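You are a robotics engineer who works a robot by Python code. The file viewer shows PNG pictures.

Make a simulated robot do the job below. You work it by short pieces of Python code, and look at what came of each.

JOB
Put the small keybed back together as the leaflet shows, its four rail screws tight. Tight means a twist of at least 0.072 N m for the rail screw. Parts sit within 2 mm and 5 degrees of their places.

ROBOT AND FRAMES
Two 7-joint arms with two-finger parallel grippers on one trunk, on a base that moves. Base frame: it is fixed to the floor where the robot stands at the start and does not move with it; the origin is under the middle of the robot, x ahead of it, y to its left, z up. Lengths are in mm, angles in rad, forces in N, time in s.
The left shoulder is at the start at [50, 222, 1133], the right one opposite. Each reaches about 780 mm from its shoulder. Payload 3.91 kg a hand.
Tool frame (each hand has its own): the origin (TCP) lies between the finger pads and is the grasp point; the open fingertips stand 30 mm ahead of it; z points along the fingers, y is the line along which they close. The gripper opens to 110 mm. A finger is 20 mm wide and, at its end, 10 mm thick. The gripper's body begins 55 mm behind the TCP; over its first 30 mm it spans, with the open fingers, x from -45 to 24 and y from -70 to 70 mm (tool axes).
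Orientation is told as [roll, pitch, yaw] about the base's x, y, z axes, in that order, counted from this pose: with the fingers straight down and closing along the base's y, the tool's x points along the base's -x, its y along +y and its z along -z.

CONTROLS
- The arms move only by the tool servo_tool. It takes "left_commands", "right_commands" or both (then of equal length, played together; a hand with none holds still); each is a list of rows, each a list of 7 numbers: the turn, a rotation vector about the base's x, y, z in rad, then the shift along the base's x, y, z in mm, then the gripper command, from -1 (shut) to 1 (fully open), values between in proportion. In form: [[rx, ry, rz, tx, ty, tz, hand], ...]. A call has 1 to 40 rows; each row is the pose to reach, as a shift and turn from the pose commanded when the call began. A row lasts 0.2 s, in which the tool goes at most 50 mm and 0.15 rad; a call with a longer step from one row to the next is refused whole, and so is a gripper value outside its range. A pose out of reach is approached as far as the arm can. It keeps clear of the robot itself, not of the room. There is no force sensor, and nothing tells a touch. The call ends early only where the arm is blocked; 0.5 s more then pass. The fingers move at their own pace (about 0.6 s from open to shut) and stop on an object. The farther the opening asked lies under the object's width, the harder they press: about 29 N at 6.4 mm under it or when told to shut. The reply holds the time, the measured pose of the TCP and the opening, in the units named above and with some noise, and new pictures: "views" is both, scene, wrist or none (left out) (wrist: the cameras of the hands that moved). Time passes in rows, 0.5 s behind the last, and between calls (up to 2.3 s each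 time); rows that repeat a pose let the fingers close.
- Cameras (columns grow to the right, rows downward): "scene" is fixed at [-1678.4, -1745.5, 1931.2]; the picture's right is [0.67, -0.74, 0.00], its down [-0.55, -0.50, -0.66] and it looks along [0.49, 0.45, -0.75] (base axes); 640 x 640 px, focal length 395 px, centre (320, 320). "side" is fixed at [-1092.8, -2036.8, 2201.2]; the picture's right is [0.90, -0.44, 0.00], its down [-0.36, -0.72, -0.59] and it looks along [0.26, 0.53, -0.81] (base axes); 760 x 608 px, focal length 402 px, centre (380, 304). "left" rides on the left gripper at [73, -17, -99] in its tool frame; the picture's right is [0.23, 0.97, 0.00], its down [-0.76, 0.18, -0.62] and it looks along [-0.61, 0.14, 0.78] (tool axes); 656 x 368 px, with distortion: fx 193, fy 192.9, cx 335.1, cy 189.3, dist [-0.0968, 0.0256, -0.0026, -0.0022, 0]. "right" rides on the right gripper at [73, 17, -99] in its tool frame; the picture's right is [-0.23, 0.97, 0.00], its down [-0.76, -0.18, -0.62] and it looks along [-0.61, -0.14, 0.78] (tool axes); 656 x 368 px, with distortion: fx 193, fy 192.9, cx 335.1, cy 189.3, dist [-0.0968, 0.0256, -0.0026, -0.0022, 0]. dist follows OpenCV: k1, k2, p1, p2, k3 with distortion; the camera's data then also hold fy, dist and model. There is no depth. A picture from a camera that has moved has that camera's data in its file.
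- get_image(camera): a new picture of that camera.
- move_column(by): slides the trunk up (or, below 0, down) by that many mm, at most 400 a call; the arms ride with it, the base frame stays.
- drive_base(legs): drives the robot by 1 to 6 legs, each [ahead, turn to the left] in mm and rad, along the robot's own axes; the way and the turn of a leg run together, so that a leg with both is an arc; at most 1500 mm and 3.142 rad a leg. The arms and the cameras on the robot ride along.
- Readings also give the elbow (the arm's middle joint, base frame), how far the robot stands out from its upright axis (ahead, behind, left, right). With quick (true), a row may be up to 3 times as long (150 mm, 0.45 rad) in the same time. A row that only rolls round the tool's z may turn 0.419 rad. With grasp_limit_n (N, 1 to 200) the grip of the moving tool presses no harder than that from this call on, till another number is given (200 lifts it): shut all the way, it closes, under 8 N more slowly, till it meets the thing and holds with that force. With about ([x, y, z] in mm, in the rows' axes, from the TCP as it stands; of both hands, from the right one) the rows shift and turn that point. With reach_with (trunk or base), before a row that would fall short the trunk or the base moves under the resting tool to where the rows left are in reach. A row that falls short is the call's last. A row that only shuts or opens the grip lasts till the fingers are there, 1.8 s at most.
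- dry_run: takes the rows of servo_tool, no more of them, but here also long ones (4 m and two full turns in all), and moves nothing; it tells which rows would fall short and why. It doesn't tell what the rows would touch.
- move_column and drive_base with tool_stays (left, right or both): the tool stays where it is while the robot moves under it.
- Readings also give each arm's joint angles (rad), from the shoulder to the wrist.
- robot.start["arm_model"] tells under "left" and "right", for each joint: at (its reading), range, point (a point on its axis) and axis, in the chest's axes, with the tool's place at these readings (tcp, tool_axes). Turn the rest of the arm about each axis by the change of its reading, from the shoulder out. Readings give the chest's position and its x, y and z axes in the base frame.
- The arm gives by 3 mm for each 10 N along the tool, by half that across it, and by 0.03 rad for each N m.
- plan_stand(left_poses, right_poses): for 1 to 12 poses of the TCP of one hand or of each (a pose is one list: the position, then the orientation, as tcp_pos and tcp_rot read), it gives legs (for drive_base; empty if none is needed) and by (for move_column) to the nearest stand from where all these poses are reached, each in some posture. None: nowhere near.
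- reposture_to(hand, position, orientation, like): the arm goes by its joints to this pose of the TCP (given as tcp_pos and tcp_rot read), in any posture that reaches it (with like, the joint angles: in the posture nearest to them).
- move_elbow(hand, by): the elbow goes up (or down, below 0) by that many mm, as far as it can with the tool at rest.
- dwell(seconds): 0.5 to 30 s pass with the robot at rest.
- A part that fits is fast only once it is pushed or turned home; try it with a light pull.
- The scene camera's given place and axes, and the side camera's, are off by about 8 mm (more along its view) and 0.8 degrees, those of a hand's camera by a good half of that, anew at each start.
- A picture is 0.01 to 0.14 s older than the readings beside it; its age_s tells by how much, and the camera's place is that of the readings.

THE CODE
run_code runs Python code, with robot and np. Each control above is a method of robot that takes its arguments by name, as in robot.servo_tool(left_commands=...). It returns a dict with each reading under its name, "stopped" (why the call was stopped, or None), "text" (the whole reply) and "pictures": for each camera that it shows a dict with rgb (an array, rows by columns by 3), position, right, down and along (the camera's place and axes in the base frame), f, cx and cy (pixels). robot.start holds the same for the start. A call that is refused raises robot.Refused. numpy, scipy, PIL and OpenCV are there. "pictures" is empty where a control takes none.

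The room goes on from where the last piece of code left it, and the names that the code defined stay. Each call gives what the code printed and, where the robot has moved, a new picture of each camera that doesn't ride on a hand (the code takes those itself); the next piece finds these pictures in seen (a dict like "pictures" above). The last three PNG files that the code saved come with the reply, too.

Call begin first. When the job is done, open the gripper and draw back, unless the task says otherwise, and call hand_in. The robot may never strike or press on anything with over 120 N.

Request:
begin()

```text
The code runs in /workdir/runs/start0.
time_s: 0.0
left_tcp_pos: [402.3, -29.0, 1106.8]
left_tcp_rot: [0.001, 0.001, 0.0]
left_width: 109.8
left_joint angles: [2.005, 0.14, -1.569, 1.457, -1.148, 1.677, -1.799]
left_elbow: [321.6, 242.0, 1258.3]
right_tcp_pos: [191.7, -650.7, 1074.9]
right_tcp_rot: [0.0, 0.001, 0.0]
right_width: 110.0
right_joint angles: [0.66, 2.187, -0.876, 1.426, -1.084, 1.532, 2.55]
right_elbow: [-36.2, -475.2, 1265.2]
trunk travel left (down, up): [-375.0, 107.0]
robot x, y, heading: [2.4, 0.6, 0.001]
stands out: [447.0, 293.0, 298.0, 719.0]
chest position: [0.1, -0.1, 1132.0]
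chest axes: [[1.0, 0.0, 0.0], [0.0, 1.0, 0.0], [0.0, 0.0, 1.0]]
at 0 s; pictures: scene, side
```

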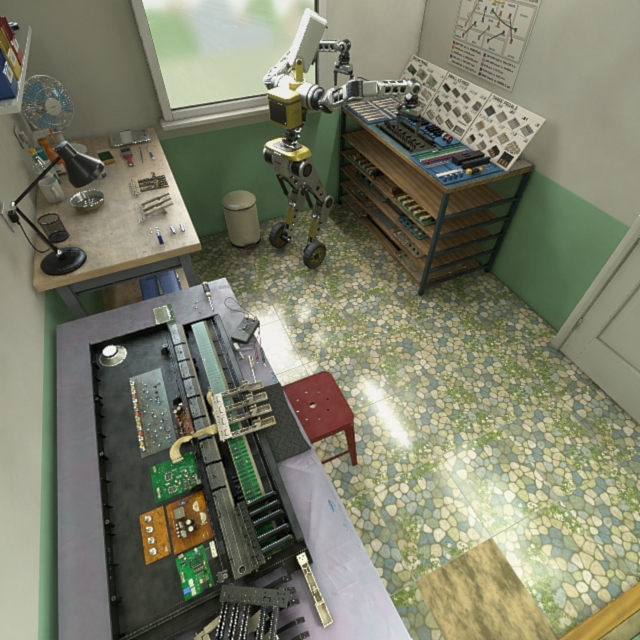

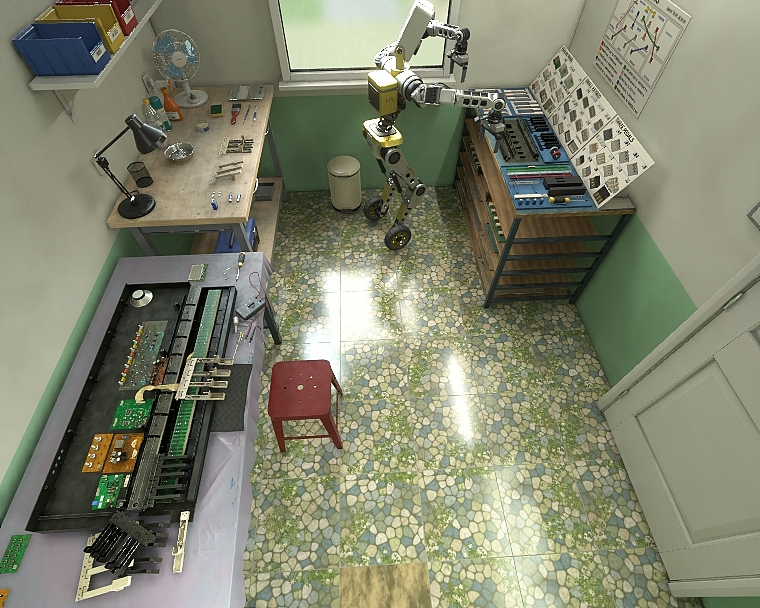

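```python
import json, os
from PIL import Image
print(robot.start.keys())
print(robot.start['arm_model'])
print(robot.start['text'])
for c in ['left','right']:
    r=robot.get_image(camera=c)
    p=r['pictures'][c]
    print({k:v for k,v in p.items() if k!='rgb'})
    Image.fromarray(p['rgb']).resize((1312,736),Image.LANCZOS).save(f'{c}.png')
print(os.listdir('.'))
p=robot.start['pictures']['side']['rgb']
Image.fromarray(p).crop((440,30,680,240)).resize((1200,1050),Image.LANCZOS).save('side.png')
```

```text
dict_keys(['stopped', 'text', 'time_s', 'left_tcp_pos', 'left_tcp_rot', 'left_width', 'left_joint angles', 'left_elbow', 'right_tcp_pos', 'right_tcp_rot', 'right_width', 'right_joint angles', 'right_elbow', 'trunk travel left (down, up)', 'robot x, y, heading', 'stands out', 'chest position', 'chest axes', 'pictures', 'arm_model'])
{'left': {'at': [2.00556, 0.13945, -1.56888, 1.45752, -1.14825, 1.67796, -1.79978], 'range': [[-1.15192, 2.96706], [-0.40143, 2.56563], [-2.56563, 2.56563], [0.03491, 2.51327], [-2.86234, 2.86234], [-2.00713, 2.00713], [-3.00197, 3.00197]], 'point': [[50.0, 157.8, 0.0], [50.0, 222.2, 0.0], [130.2, 234.6, 37.2], [319.8, 243.8, 125.3], [358.2, 159.6, 143.4], [402.4, -30.1, 164.3], [402.4, -30.1, 109.3]], 'axis': [[0.0, -1.0, 0.0], [-0.4212, 0.0, 0.907], [-0.8982, -0.139, -0.4171], [0.4215, -0.0018, -0.9068], [-0.226, 0.9682, -0.107], [0.9738, 0.2273, 0.0], [0.0, 0.0001, 1.0]], 'slides': [False, False, False, False, False, False, False], 'tcp': [402.4, -30.1, -25.7], 'tool_axes': [[-1.0, -0.0003, 0.0], [-0.0003, 1.0, -0.0001], [0.0, -0.0001, -1.0]]}, 'right': {'at': [0.65886, 2.18655, -0.87703, 1.42628, -1.08437, 1.53292, 2.55045], 'range': [[-1.15192, 2.96706], [-0.40143, 2.56563], [-2.56563, 2.56563], [0.03491, 2.51327], [-2.86234, 2.86234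], [-2.00713, 2.00713], [-3.00197, 3.00197]], 'point': [[50.0, -157.8, 0.0], [50.0, -222.2, 0.0], [18.4, -295.1, 40.8], [-37.4, -474.1, 133.8], [29.5, -540.3, 139.7], [191.9, -649.4, 132.3], [192.0, -649.4, 77.3]], 'axis': [[0.0, -1.0, 0.0], [-0.7907, 0.0, -0.6122], [-0.3536, -0.8164, 0.4567], [0.2882, 0.3693, 0.8835], [0.8297, -0.557, -0.0378], [0.5574, 0.8302, 0.0001], [0.0001, 0.0, -1.0]], 'slides': [False, False, False, False, False, False, False], 'tcp': [192.0, -649.4, -57.7], 'tool_axes': [[-1.0, 0.0001, -0.0001], [0.0001, 1.0, 0.0], [0.0001, 0.0, -1.0]]}}
time_s: 0.0
left_tcp_pos: [402.3, -29.0, 1106.8]
left_tcp_rot: [0.001, 0.001, 0.0]
left_width: 109.8
left_joint angles: [2.005, 0.14, -1.569, 1.457, -1.148, 1.677, -1.799]
left_elbow: [321.6, 242.0, 1258.3]
right_tcp_pos: [191.7, -650.7, 1074.9]
right_tcp_rot: [0.0, 0.001, 0.0]
right_width: 110.0
right_joint angles: [0.66, 2.187, -0.876, 1.426, -1.084, 1.532, 2.55]
right_elbow: [-36.2, -475.2, 1265.2]
trunk travel left (down, up): [-375.0, 107.0]
robot x, y, heading: [2.4, 0.6, 0.001]
stands out: [447.0, 293.0, 298.0, 719.0]
chest position: [0.1, -0.1, 1132.0]
chest axes: [[1.0, 0.0, 0.0], [0.0, 1.0, 0.0], [0.0, 0.0, 1.0]]
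{'position': array([ 328.6,  -47.9, 1205.5]), 'right': array([-2.278e-01,  9.737e-01, -4.000e-04]), 'down': array([0.7617, 0.1784, 0.623 ]), 'along': array([ 0.6067,  0.1416, -0.7823]), 'f': 193.0, 'cx': 335.1, 'cy': 189.3, 'fy': 192.9, 'dist': array([-0.0968,  0.0256, -0.0026, -0.0022,  0.    ]), 'model': 'radial', 'age_s': 0.039}
{'position': array([ 119. , -632. , 1174.6]), 'right': array([ 0.2276,  0.9737, -0.0014]), 'down': array([ 0.7622, -0.1773,  0.6226]), 'along': array([ 0.606 , -0.1428, -0.7826]), 'f': 193.0, 'cx': 335.1, 'cy': 189.3, 'fy': 192.9, 'dist': array([-0.0968,  0.0256, -0.0026, -0.0022,  0.    ]), 'model': 'radial', 'age_s': 0.029}
['now.json', '.link', '.new', '.mark', '.shown', 'printed.txt', 'left.png', 'pics', 'right.png']
at 0 s; pictures: left.png, right.png, side.png
```

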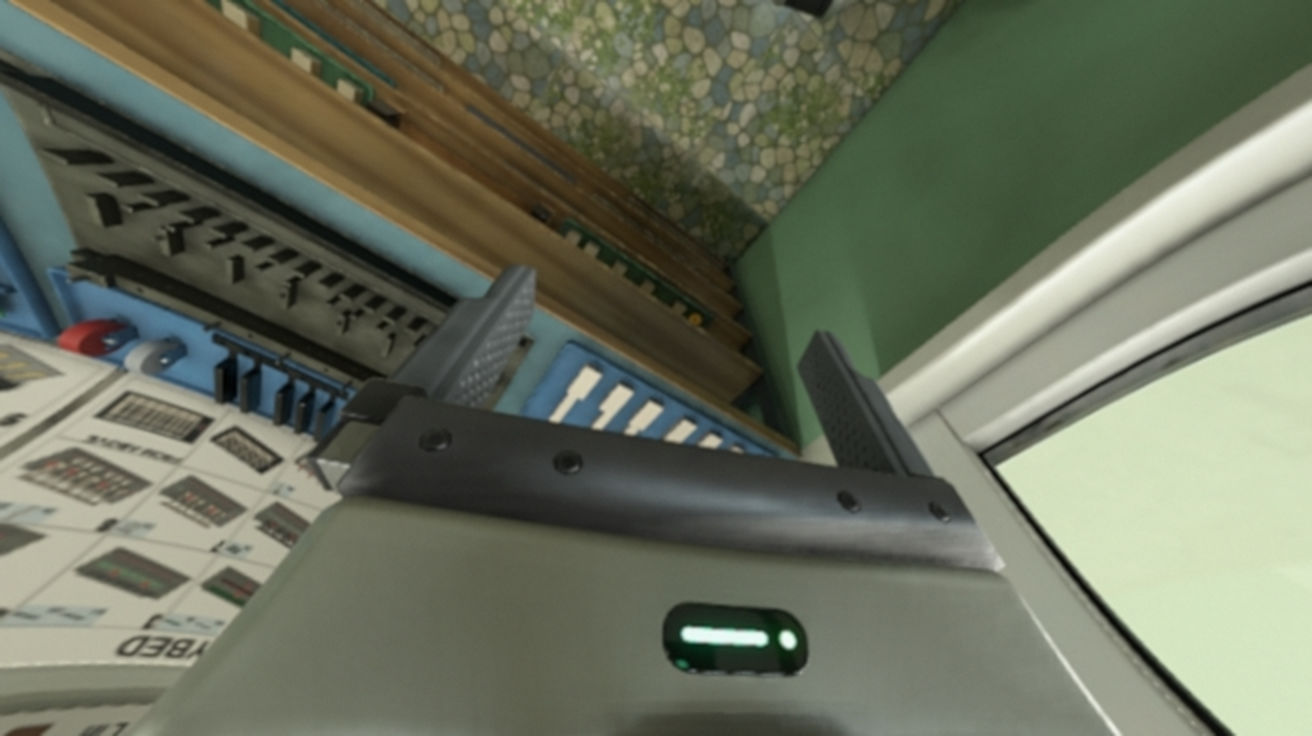

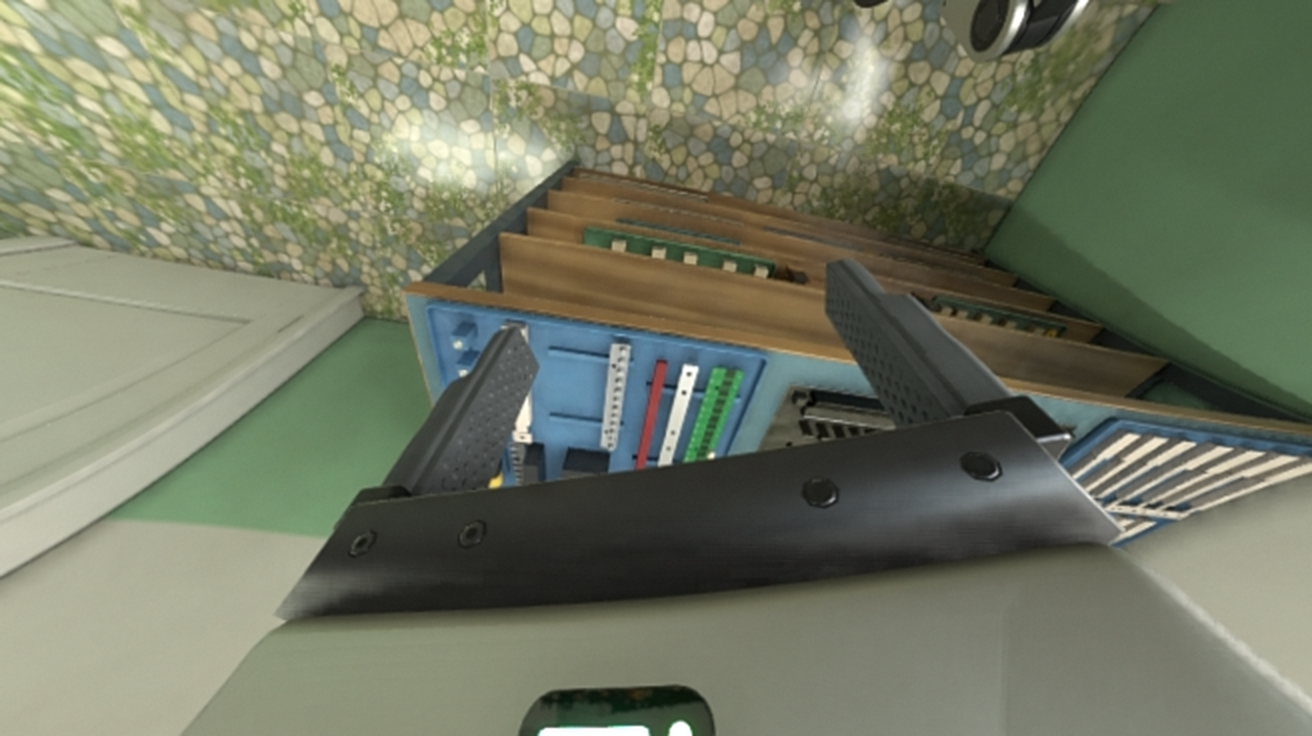

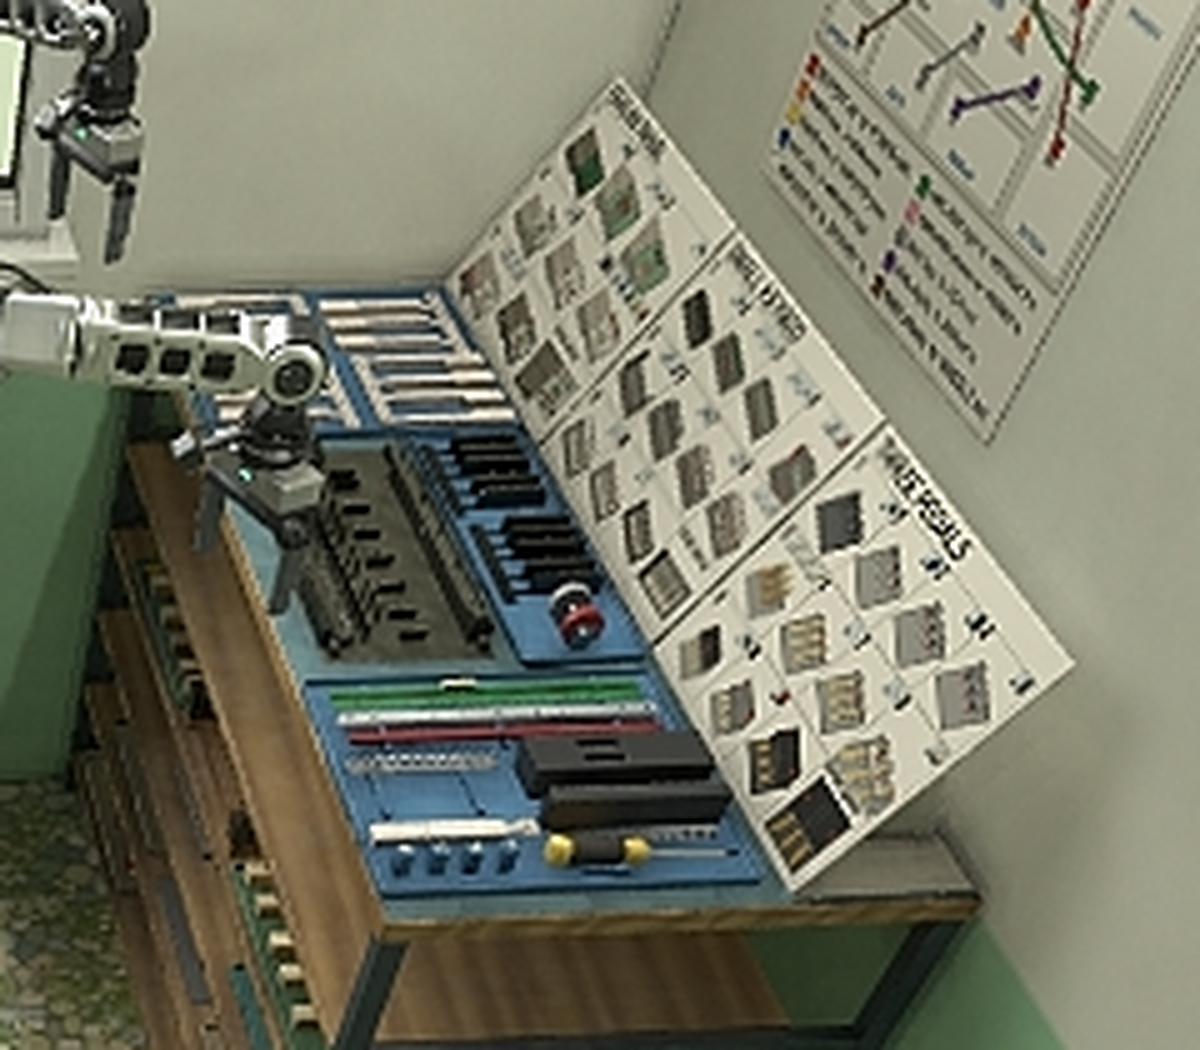

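```python
lib = r'''
import numpy as np, cv2, pickle, os, time
from PIL import Image, ImageDraw
from scipy.spatial.transform import Rotation as Rot
R0=np.diag([-1.,1.,-1.])
def rpy2R(r): return Rot.from_euler('xyz',r).as_matrix()@R0
def R2rpy(R): return Rot.from_matrix(R@R0.T).as_euler('xyz')
def camK(p): return np.array([[p['f'],0,p['cx']],[0,p.get('fy',p['f']),p['cy']],[0,0,1.]])
def camR(p): return np.array([p['right'],p['down'],p['along']],float)
def undist(p,uv):
    uv=np.asarray(uv,float).reshape(-1,2)
    xd=(uv[:,0]-p['cx'])/p['f']; yd=(uv[:,1]-p['cy'])/p.get('fy',p['f'])
    if 'dist' not in p: return np.c_[xd,yd]
    k1,k2,p1,p2,k3=p['dist']
    x=xd.copy();y=yd.copy()
    for i in range(60):
        r2=x*x+y*y; k=1+k1*r2+k2*r2*r2+k3*r2**3
        dx=2*p1*x*y+p2*(r2+2*x*x); dy=p1*(r2+2*y*y)+2*p2*x*y
        x=0.5*x+0.5*(xd-dx)/k; y=0.5*y+0.5*(yd-dy)/k
    return np.c_[x,y]
def ray(p,uv):
    n=undist(p,uv); d=np.c_[n,np.ones(len(n))]@camR(p)
    d/=np.linalg.norm(d,axis=1)[:,None]
    return d
def proj(p,X):
    X=np.asarray(X,float); sh=X.shape[:-1]
    c=(X.reshape(-1,3)-p['position'])@camR(p).T
    z=np.where(c[:,2]>1e-3,c[:,2],np.nan)
    x=c[:,0]/z;y=c[:,1]/z
    if 'dist' in p:
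        k1,k2,p1,p2,k3=p['dist']
        r2=x*x+y*y; k=1+k1*r2+k2*r2*r2+k3*r2**3
        x,y=x*k+2*p1*x*y+p2*(r2+2*x*x), y*k+p1*(r2+2*y*y)+2*p2*x*y
    return np.stack([x*p['f']+p['cx'],y*p.get('fy',p['f'])+p['cy']],-1).reshape(sh+(2,))
def onz(p,uv,z):
    d=ray(p,uv); t=(z-p['position'][2])/d[:,2]
    return np.squeeze(p['position']+d*t[:,None])
def tri(obs):
    A=np.zeros((3,3));b=np.zeros(3)
    for p,uv in obs:
        d=ray(p,uv)[0];M=np.eye(3)-np.outer(d,d);A+=M;b+=M@p['position']
    X=np.linalg.solve(A,b)
    return X,[np.round(proj(p,X)-np.array(uv),1).tolist() for p,uv in obs]
'''
open('lib1.py','w').write(lib); exec(lib)
np.set_printoptions(precision=3,suppress=True,linewidth=160)
S=robot.start['pictures']
for nm,a,b in [('front right',(444,191),(517,213)),('back right',(534,166),(636,209)),('front left',(341,106),(466,90)),('leaflet tr',(546,120),(654.5,162.5)),('leaflet br',(506,171),(598,208))]:
    print(nm,tri([(S['scene'],a),(S['side'],b)]))
p=S['scene']['rgb']
Image.fromarray(p).crop((330,40,560,220)).resize((1380,1080),Image.LANCZOS).save('scene.png')
```

```text
front right (array([ 278.865, -893.455,  761.671]), [[-1.0, -2.2], [0.5, 2.5]])
back right (array([  820.282, -1168.401,   797.105]), [[-0.9, -1.8], [0.4, 2.2]])
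front left (array([656.914, 190.663, 843.906]), [[-0.9, -2.2], [0.5, 2.4]])
leaflet tr (array([  780.764, -1139.813,  1064.562]), [[-1.0, -2.6], [0.4, 3.2]])
leaflet br (array([  648.074, -1074.799,   798.504]), [[-0.8, -1.7], [0.4, 2.0]])
at 0 s; pictures: scene.png
```

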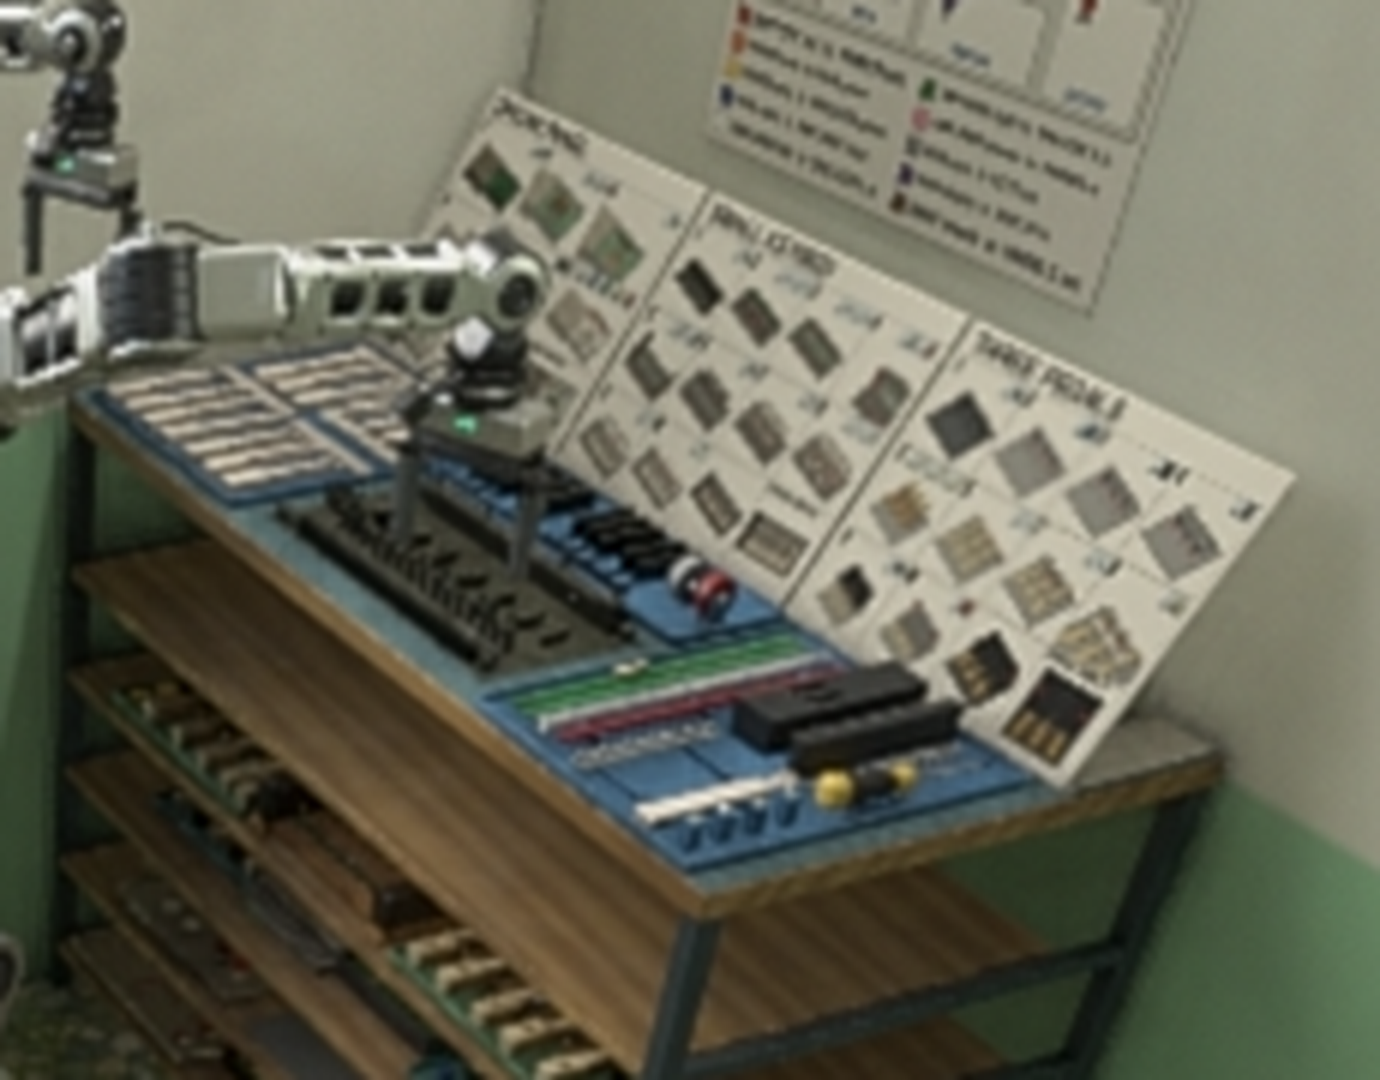

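```python
pr=robot.get_image(camera='right')['pictures']['right']; pl=robot.get_image(camera='left')['pictures']['left']
print(tri([(S['scene'],(446,191)),(S['side'],(517,214)),(pr,(203.5,146))]))
for z in [750,800,850]:
    a=onz(pr,[(203.5,146),(300,163),(400,178),(600,210)],z); b=onz(pl,[(20,0),(125,75),(225,135),(350,205)],z)
    print(z,a,b, np.arctan2(-(a[2,0]-a[0,0]),a[2,1]-a[0,1]))
```

```text
(array([ 221.493, -937.76 ,  809.86 ]), [[0.7, -3.2], [-0.6, 2.8], [1.8, -1.8]])
750 [[ 241.337 -995.486  750.   ]
 [ 344.319 -776.962  750.   ]
 [ 449.74  -528.696  750.   ]
 [ 748.205  158.264  750.   ]] [[ 405.693 -579.041  750.   ]
 [ 478.199 -481.443  750.   ]
 [ 574.659 -276.672  750.   ]
 [ 734.105   96.254  750.   ]] -0.41990576211119796
800 [[ 226.931 -952.682  800.   ]
 [ 317.786 -759.891  800.   ]
 [ 410.792 -540.861  800.   ]
 [ 674.111   65.205  800.   ]] [[ 397.23  -520.738  800.   ]
 [ 461.778 -433.853  800.   ]
 [ 547.649 -251.56   800.   ]
 [ 689.593   80.431  800.   ]] -0.4199057621111979
850 [[ 212.525 -909.879  850.   ]
 [ 291.253 -742.821  850.   ]
 [ 371.845 -553.026  850.   ]
 [ 600.017  -27.855  850.   ]] [[ 388.768 -462.435  850.   ]
 [ 445.357 -386.263  850.   ]
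 [ 520.639 -226.447  850.   ]
 [ 645.081   64.607  850.   ]] -0.41990576211119773
at 0 s; pictures: none, as the robot has not moved
```

```python
lib = r'''
ST={}
GR={'left':1.0,'right':1.0}
def upd(r):
    for k,v in r.items():
        if k not in('pictures',): ST[k]=v
    if r.get('stopped'): print('STOPPED:',r['stopped'])
    return r
TH=-0.41
def Rz(a): return Rot.from_euler('z',a).as_matrix()
def Ry(a): return Rot.from_euler('y',a).as_matrix()
def Rx(a): return Rot.from_euler('x',a).as_matrix()
def pose(h):
    return np.array(ST[h+'_tcp_pos'],float), rpy2R(ST[h+'_tcp_rot'])
def w2g(w): return float(np.clip(w/55.-1,-1,1))
def show():
    for h in('left','right'):
        p,R=pose(h); print(h,'W pos',(Rz(-TH)@p).round(1),'rpy',R2rpy(Rz(-TH)@R).round(3),'w',ST[h+'_width'],'q',ST[h+'_joint angles'],'elb',(Rz(-TH)@np.array(ST[h+'_elbow'])).round(0))
    print('t',ST['time_s'],'base',ST['robot x, y, heading'],'chestW',(Rz(-TH)@np.array(ST['chest position'])).round(1),'out',ST['stands out'],'trunk',ST['trunk travel left (down, up)'])
'''
open('lib2.py','w').write(lib); exec(lib)
upd(robot.start)
r=upd(robot.move_column(by=100)); print(r['text'])
r=upd(robot.drive_base(legs=[[0,-0.41]])); print(r['text'])
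show()
print(robot.get_image(camera='left').keys())
```

```text
time_s: 1.8
left_tcp_pos: [402.5, -30.5, 1207.0]
left_tcp_rot: [0.001, 0.001, 0.0]
left_width: 109.8
left_joint angles: [2.007, 0.14, -1.564, 1.454, -1.148, 1.684, -1.801]
left_elbow: [317.3, 240.9, 1357.8]
right_tcp_pos: [191.1, -648.3, 1175.7]
right_tcp_rot: [0.0, 0.001, 0.0]
right_width: 110.0
right_joint angles: [0.658, 2.187, -0.871, 1.424, -1.084, 1.539, 2.55]
right_elbow: [-36.7, -473.9, 1363.9]
trunk travel left (down, up): [-475.0, 7.0]
robot x, y, heading: [2.4, 0.6, 0.001]
stands out: [448.0, 293.0, 298.0, 719.0]
chest position: [-1.2, -0.8, 1230.2]
chest axes: [[1.0, 0.0, -0.0001], [0.0, 1.0, 0.0001], [0.0001, -0.0001, 1.0]]
time_s: 3.7
left_tcp_pos: [356.0, -190.6, 1207.4]
left_tcp_rot: [-0.002, 0.0, -0.413]
left_width: 109.8
left_joint angles: [2.007, 0.138, -1.564, 1.452, -1.148, 1.684, -1.801]
left_elbow: [390.9, 92.9, 1355.6]
right_tcp_pos: [-84.7, -672.1, 1174.3]
right_tcp_rot: [0.0, 0.002, -0.416]
right_width: 110.0
right_joint angles: [0.656, 2.187, -0.871, 1.422, -1.084, 1.538, 2.55]
right_elbow: [-227.3, -417.8, 1365.9]
trunk travel left (down, up): [-473.0, 10.0]
robot x, y, heading: [0.8, -0.7, -0.415]
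stands out: [447.0, 293.0, 297.0, 720.0]
chest position: [-1.4, -0.9, 1230.2]
chest axes: [[0.9157, -0.402, 0.0001], [0.402, 0.9157, 0.0002], [-0.0001, -0.0001, 1.0]]
left W pos [ 402.5  -32.9 1207.4] rpy [-0.002  0.    -0.003] w 109.8 q [2.007, 0.138, -1.564, 1.452, -1.148, 1.684, -1.801] elb [ 321.  241. 1356.]
right W pos [ 190.2 -650.2 1174.3] rpy [-0.     0.002 -0.006] w 110.0 q [0.656, 2.187, -0.871, 1.422, -1.084, 1.538, 2.55] elb [ -42. -474. 1366.]
t 3.7 base [0.8, -0.7, -0.415] chestW [  -0.9   -1.4 1230.2] out [447.0, 293.0, 297.0, 720.0] trunk [-473.0, 10.0]
dict_keys(['stopped', 'text', 'taken', 'pictures'])
at 4 s; pictures: scene, side
```

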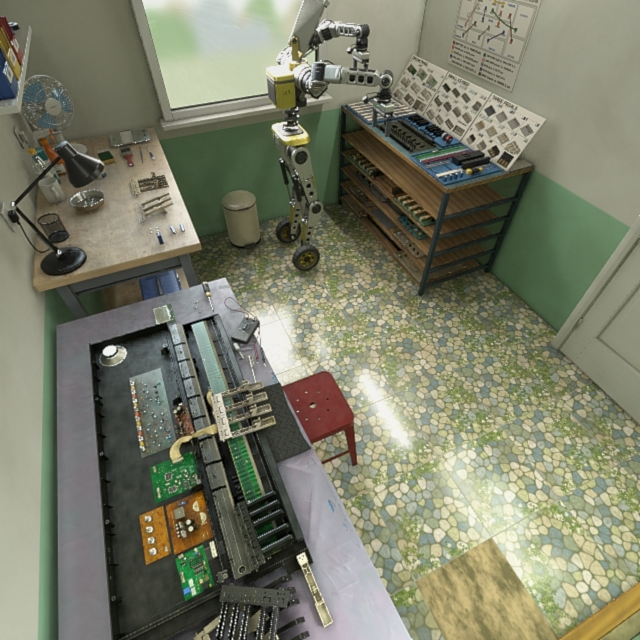

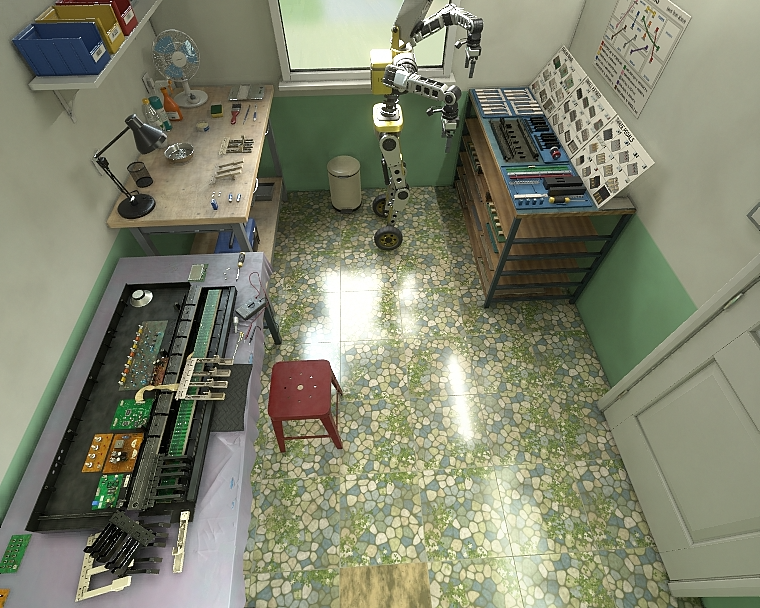

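```python
lib = r'''
CMD={}
PICS=[]
def W2B(p): return Rz(TH)@np.asarray(p,float)
def B2W(p): return Rz(-TH)@np.asarray(p,float)
def wpose(h):
    p,R=pose(h); return B2W(p),Rz(-TH)@R
def sync(h=None):
    for k in ([h] if h else ['left','right']): CMD[k]=wpose(k)
def ori(yaw=0,pitch=0,roll=0): return rpy2R([roll,pitch,yaw])
def mkrows(h,wps,v=40,wv=0.12,g=None):
    """wps: list of (p,R) in W; returns rows as absolute poses"""
    p,R=CMD[h]; out=[]
    for wp in wps:
        q,Q=wp[0],wp[1]
        q=p if q is None else np.asarray(q,float); Q=R if Q is None else Q
        vv=wp[2] if len(wp)>2 else v
        rv=Rot.from_matrix(Q@R.T).as_rotvec()
        n=max(1,int(np.ceil(max(np.linalg.norm(q-p)/vv,np.linalg.norm(rv)/wv)-1e-9)))
        for i in range(1,n+1):
            out.append((p+(q-p)*i/n,Rot.from_rotvec(rv*i/n).as_matrix()@R))
        p,R=q,Q
    return out
def torows(h,poses,g):
    p0,Ra=CMD[h]
    return [list(map(float,np.r_[W2B(Rot.from_matrix(R@Ra.T).as_rotvec()),W2B(p-p0),g])) for p,R in poses]
def play(h,poses,w=None,**kw):
    if w is not None: GR[h]=w2g(w)
    r=None
    for i in range(0,len(poses),40):
        ch=poses[i:i+40]
        r=upd(robot.servo_tool(**{h+'_commands':torows(h,ch,GR[h])},**kw))
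        CMD[h]=(ch[-1][0].copy(),ch[-1][1].copy())
        if r['stopped']:
            print(r['text'][:600]); sync(h); raise RuntimeError('stopped')
    return r
def mv(h,p=None,R=None,w=None,v=40,wv=0.12,hold=0,**kw):
    ps=mkrows(h,[(p,R)],v,wv); ps+= [ps[-1]]*hold
    return play(h,ps,w,**kw)
def path(h,wps,w=None,v=40,wv=0.12,hold=0,**kw):
    ps=mkrows(h,wps,v,wv); ps+= [ps[-1]]*hold
    return play(h,ps,w,**kw)
def rel(h,d,**kw): return mv(h,CMD[h][0]+np.asarray(d,float),None,**kw)
def grip(h,w,hold=0,**kw):
    r=mv(h,None,None,w=w,hold=hold,**kw); return ST[h+'_width']
def dry(h,wps):
    p,R=CMD[h]; ps=[]
    for q,Q in wps:
        p=p if q is None else np.asarray(q,float); R=R if Q is None else Q; ps.append((p,R))
    r=robot.dry_run(**{h+'_commands':torows(h,ps,GR[h])}); return r['text']
def toW(p):
    q=dict(p)
    for k in('position','right','down','along'): q[k]=B2W(p[k])
    return q
def snap(c,tag=''):
    p=toW(robot.get_image(camera=c)['pictures'][c]); p['cam']=c; p['tag']=tag; p['id']=len(PICS)
    if c in('left','right'): p['tcp']=wpose(c); p['cmd']=CMD[c]; p['w']=ST[c+'_width']; p['q']=ST[c+'_joint angles']
    PICS.append(p); os.makedirs('store',exist_ok=True); pickle.dump(p,open(f'store/{p["id"]}.pkl','wb'))
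    return p
def sv(p,name='a.png',box=None,s=2,rot=False,gamma=1.0):
    im=p['rgb'] if isinstance(p,dict) else p
    if gamma!=1: im=(255*(im/255.)**gamma).astype(np.uint8)
    im=Image.fromarray(np.ascontiguousarray(im))
    if box: im=im.crop(box)
    im=im.resize((int(im.width*s),int(im.height*s)),Image.BICUBIC)
    if rot: im=im.rotate(180)
    im.save(name)
'''
open('lib3.py','w').write(lib); exec(lib)
sync()
print(dry('right',[([400,-300,1200],ori())]))
print(dry('left',[([400,250,1200],ori())]))
mv('left',[400,250,1200],ori()); mv('right',[400,-300,1200],ori())
show()
```

```text
right hand would fall short: row 1 (row 1: joint 2, 7 at its end (1 is at the shoulder); short by 157.0 mm and 0.0 rad; another posture of the arm reaches the last pose; with reach_with the robot looks for a place from which the rows are in reach)
every row is in reach
STOPPED: stopped in row 8 (left hand): the arm was blocked; the commanded pose is now the measured one
time_s: 5.9
left_tcp_pos: [457.9, 47.1, 1199.6]
left_tcp_rot: [0.002, -0.001, -0.414]
left_width: 109.8
left_joint angles: [1.995, 0.925, -1.571, 1.855, -1.223, 1.82, -2.168]
left_elbow: [387.7, 320.3, 1313.0]
right_tcp_pos: [-84.4, -673.2, 1174.4]
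right_tcp_rot: [0.002, 0.002, -0.416]
right_width: 110.0
right_joint angles: [0.656, 2.187, -0.873, 1.424, -1.084, 1.536, 2.55]
right_elbow: [-225.0, -419.4, 1364.1]
left joints allow a turn about the tool's z of: [0.873, -5.411]
trunk travel left (down, up): [-474.0, 9.0]
robot x, y, heading: [0.8, -0.8, -0.415]
stands out: [447.0, 293.0, 509.0, 72
Traceback (most recent call last):
  File "code5", line 74, in <module>
    mv('left',[400,250,1200],ori()); mv('right',[400,-300,1200],ori())
    ~~^^^^^^^^^^^^^^^^^^^^^^^^^^^^^
RuntimeError: stopped
at 6 s; pictures: scene, side
```

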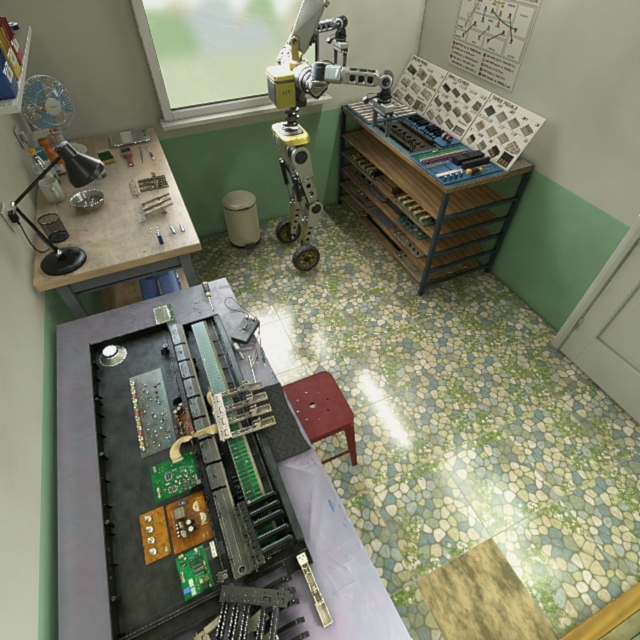

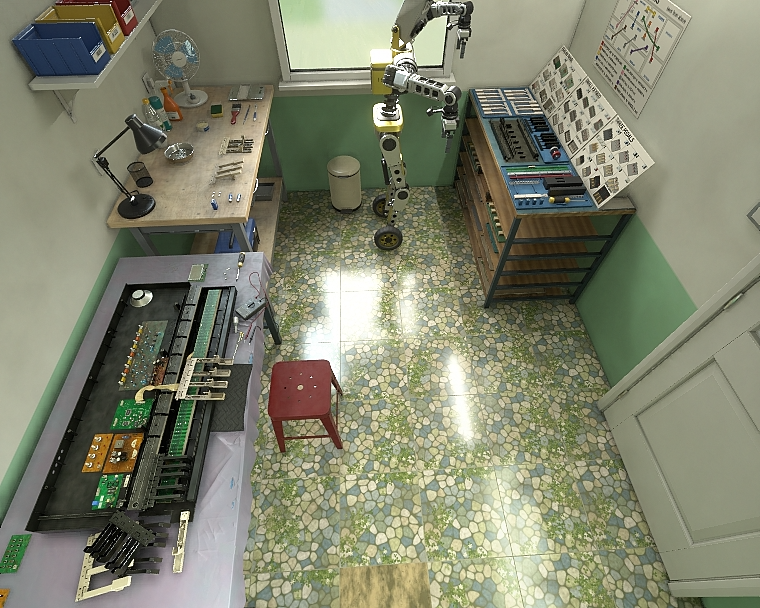

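```python
show()
mv('left',[400,0,1200],ori(),v=25)
show()
print(ST['text'])
sv(snap('side'),'a.png',box=(340,0,560,150),s=5)
```

```text
left W pos [ 401.2  225.7 1199.6] rpy [ 0.002 -0.001 -0.004] w 109.8 q [1.995, 0.925, -1.571, 1.855, -1.223, 1.82, -2.168] elb [ 228.  448. 1313.]
right W pos [ 190.9 -651.  1174.4] rpy [ 0.002  0.002 -0.006] w 110.0 q [0.656, 2.187, -0.873, 1.424, -1.084, 1.536, 2.55] elb [ -39. -474. 1364.]
t 5.9 base [0.8, -0.8, -0.415] chestW [   0.7   -0.7 1229.9] out [447.0, 293.0, 509.0, 720.0] trunk [-474.0, 9.0]
left W pos [ 399.3    0.9 1200.8] rpy [ 0.002 -0.001 -0.004] w 109.8 q [1.984, 0.253, -1.553, 1.576, -1.168, 1.686, -1.791] elb [ 320.  278. 1353.]
right W pos [ 189.6 -650.1 1175.1] rpy [-0.     0.002 -0.006] w 110.0 q [0.656, 2.187, -0.873, 1.424, -1.084, 1.536, 2.55] elb [ -39. -474. 1364.]
t 8.4 base [0.8, -0.7, -0.415] chestW [  -0.2   -0.2 1232. ] out [444.0, 293.0, 332.0, 719.0] trunk [-474.0, 9.0]
time_s: 8.4
left_tcp_pos: [366.6, -158.3, 1200.8]
left_tcp_rot: [0.002, -0.001, -0.414]
left_width: 109.8
left_joint angles: [1.984, 0.253, -1.553, 1.576, -1.168, 1.686, -1.791]
left_elbow: [403.9, 127.7, 1353.1]
right_tcp_pos: [-85.2, -671.8, 1175.1]
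right_tcp_rot: [0.0, 0.002, -0.416]
right_width: 110.0
right_joint angles: [0.656, 2.187, -0.873, 1.424, -1.084, 1.536, 2.55]
right_elbow: [-225.0, -419.4, 1364.1]
left joints allow a turn about the tool's z of: [1.222, -5.411]
trunk travel left (down, up): [-474.0, 9.0]
robot x, y, heading: [0.8, -0.7, -0.415]
stands out: [444.0, 293.0, 332.0, 719.0]
chest position: [-0.3, -0.1, 1232.0]
chest axes: [[0.9155, -0.4023, 0.0001], [0.4023, 0.9155, 0.0], [-0.0001, 0.0001, 1.0]]
at 8 s; pictures: scene, side, a.png
```

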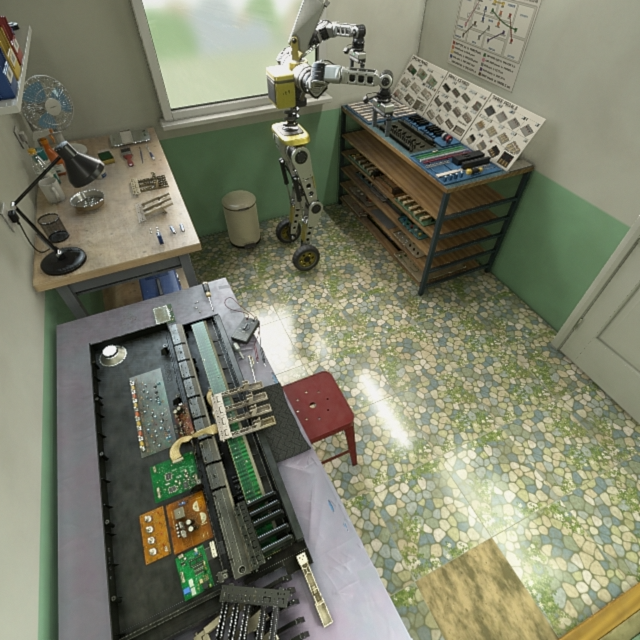

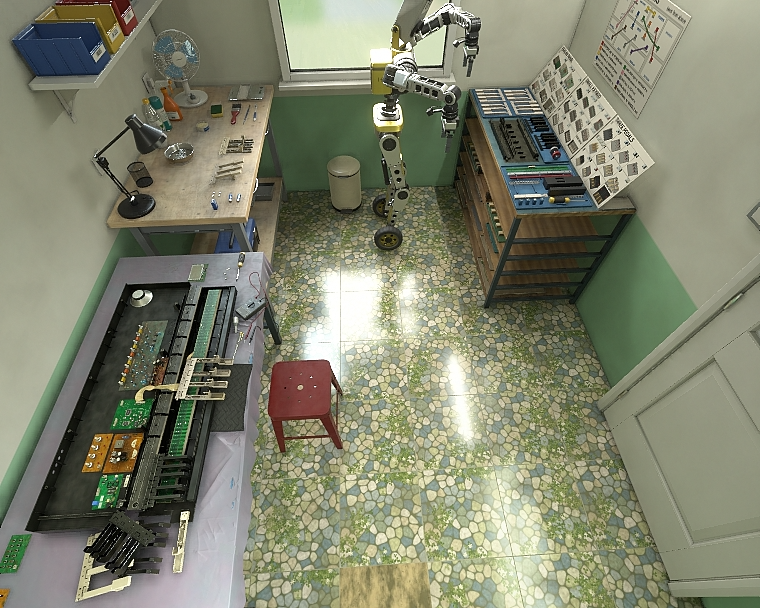

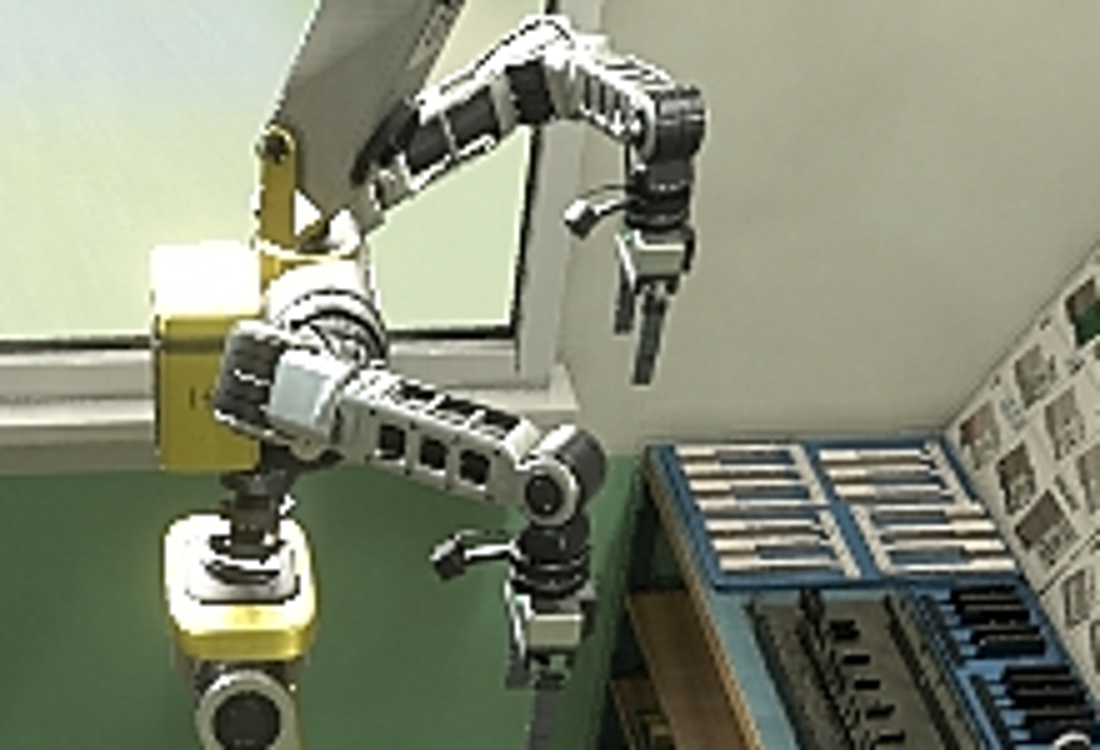

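```python
lib = r'''
AM=robot.start['arm_model']
def fk(h,q,all=False):
    m=AM[h]; R=np.eye(3); t=np.zeros(3); pts=[];axs=[]
    for i in range(7):
        a=np.array(m['axis'][i],float); a/=np.linalg.norm(a); c=np.array(m['point'][i],float)
        pts.append(R@c+t); axs.append(R@a)
        Ri=Rot.from_rotvec(a*(q[i]-m['at'][i])).as_matrix()
        t=R@(c-Ri@c)+t; R=R@Ri
    p=R@np.array(m['tcp'])+t; Rt=R@np.array(m['tool_axes']).T
    return (p,Rt,np.array(pts),np.array(axs)) if all else (p,Rt)
def chest():
    return B2W(ST['chest position']), Rz(-TH)@np.array(ST['chest axes']).T
'''
open('lib4.py','w').write(lib); exec(lib)
for h in ['left','right']:
    p,R,pts,ax=fk(h,ST[h+'_joint angles'],True); c,C=chest(); print(c+C@p,wpose(h)[0],c+C@pts[3])
path('right',[(None,ori(1.5)),(None,ori(np.pi-0.01))])
print(dry('right',[([400,-400,1200],ori(np.pi))]))
show()
```

```text
[ 398.426    1.302 1200.888] [ 399.316    0.95  1200.8  ] [ 319.177  275.877 1350.024]
[ 189.207 -650.46  1175.449] [ 189.647 -650.083 1175.1  ] [ -39.226 -474.046 1366.207]
every row is in reach
left W pos [ 399.5    1.1 1200.8] rpy [ 0.001 -0.001 -0.004] w 109.8 q [1.986, 0.253, -1.552, 1.576, -1.168, 1.686, -1.791] elb [ 320.  275. 1347.]
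right W pos [ 189.7 -649.5 1175.2] rpy [ 0.    -0.002  3.136] w 110.0 q [0.969, 2.051, -0.883, 1.424, -1.326, 1.745, -0.51] elb [ -45. -495. 1310.]
t 14.1 base [0.8, -0.7, -0.415] chestW [   0.     0.  1230.9] out [444.0, 293.0, 332.0, 719.0] trunk [-474.0, 9.0]
at 14 s; pictures: scene, side
```

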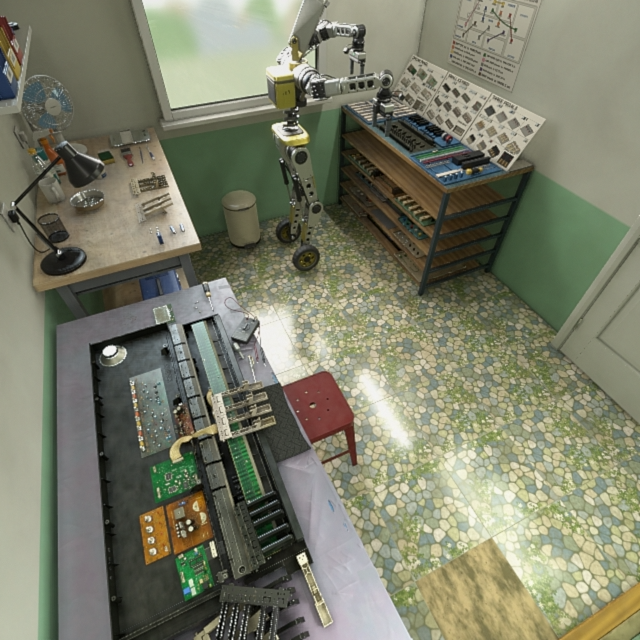

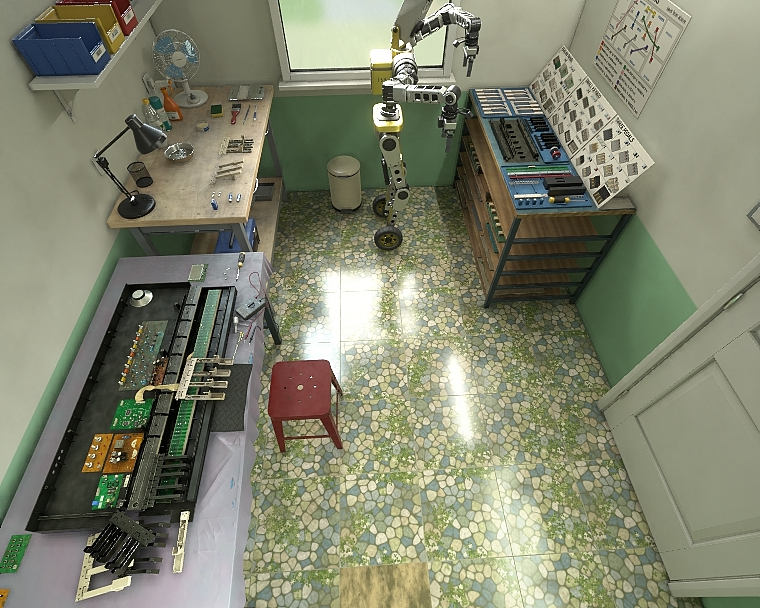

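```python
mv('right',[400,-400,1200],ori(np.pi))
r=upd(robot.drive_base(legs=[[0,-0.6],[360,0],[0,0.605]])); sync(); show()
```

```text
STOPPED: stopped in leg 2: the robot was blocked (the scanner: something stands in the base's way); the commanded pose is now the measured one
left W pos [ 612.1 -411.8 1200.5] rpy [ 0.    -0.001 -0.595] w 109.8 q [1.981, 0.255, -1.553, 1.58, -1.171, 1.682, -1.789] elb [ 699. -140. 1351.]
right W pos [ 386.9 -746.4 1198.6] rpy [ 0.    -0.004  2.546] w 110.0 q [-0.291, 2.19, 0.333, 1.663, -0.984, 1.506, 0.265] elb [ 121. -636. 1399.]
t 24.8 base [181.9, -289.1, -1.001] chestW [ 279.9 -189.7 1231.9] out [502.0, 293.0, 332.0, 530.0] trunk [-475.0, 8.0]
at 25 s; pictures: scene, side
```

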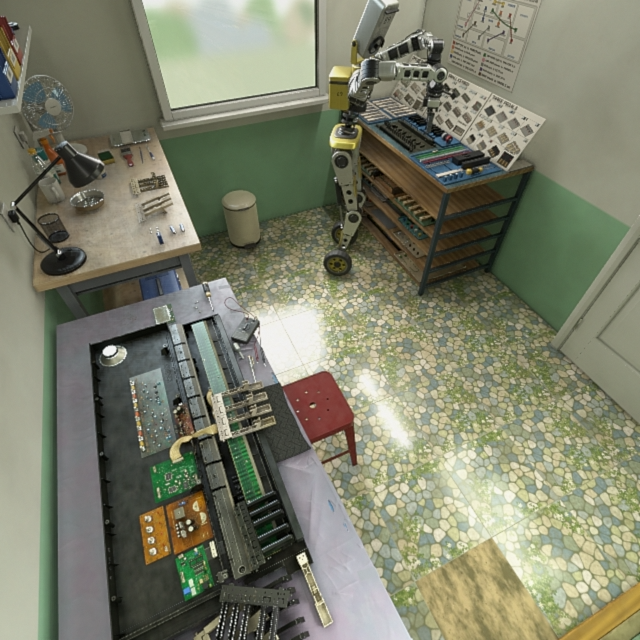

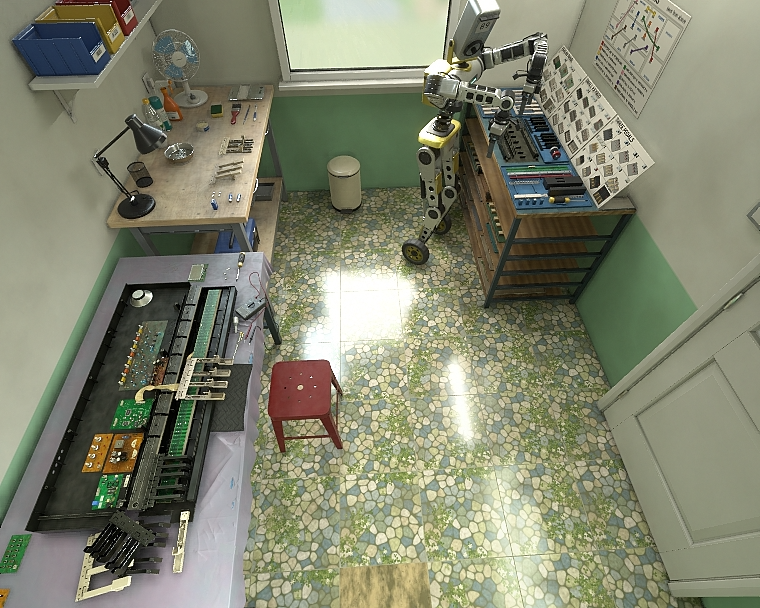

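```python
r=upd(robot.drive_base(legs=[[0,0.591]])); sync(); show()
path('left',[(None,ori(1.5)),(None,ori(np.pi-0.005))])
show()
sv(snap('left'),'a.png'); sv(snap('right'),'b.png')
```

```text
left W pos [ 680.5 -194.  1200.8] rpy [ 0.001  0.001 -0.017] w 109.8 q [1.981, 0.255, -1.553, 1.58, -1.171, 1.682, -1.791] elb [ 605.   82. 1349.]
right W pos [ 674.4 -599.1 1199.6] rpy [ 0.002 -0.003  3.126] w 110.0 q [-0.295, 2.19, 0.333, 1.662, -0.984, 1.504, 0.265] elb [ 391. -652. 1401.]
t 26.9 base [183.9, -286.9, -0.432] chestW [ 279.8 -190.  1231.9] out [502.0, 293.0, 332.0, 530.0] trunk [-475.0, 8.0]
left W pos [ 680.5 -193.8 1201.2] rpy [-0.002 -0.001  3.139] w 109.8 q [2.342, 0.176, -2.009, 1.578, -0.796, 1.372, 1.159] elb [ 555.   59. 1434.]
right W pos [ 674.8 -598.7 1199.7] rpy [ 0.002 -0.001  3.128] w 110.0 q [-0.295, 2.19, 0.333, 1.663, -0.984, 1.503, 0.265] elb [ 394. -654. 1395.]
t 32.7 base [183.9, -286.9, -0.432] chestW [ 280.6 -189.3 1233.7] out [502.0, 293.0, 321.0, 530.0] trunk [-475.0, 8.0]
at 33 s; pictures: scene, side, a.png, b.png
```

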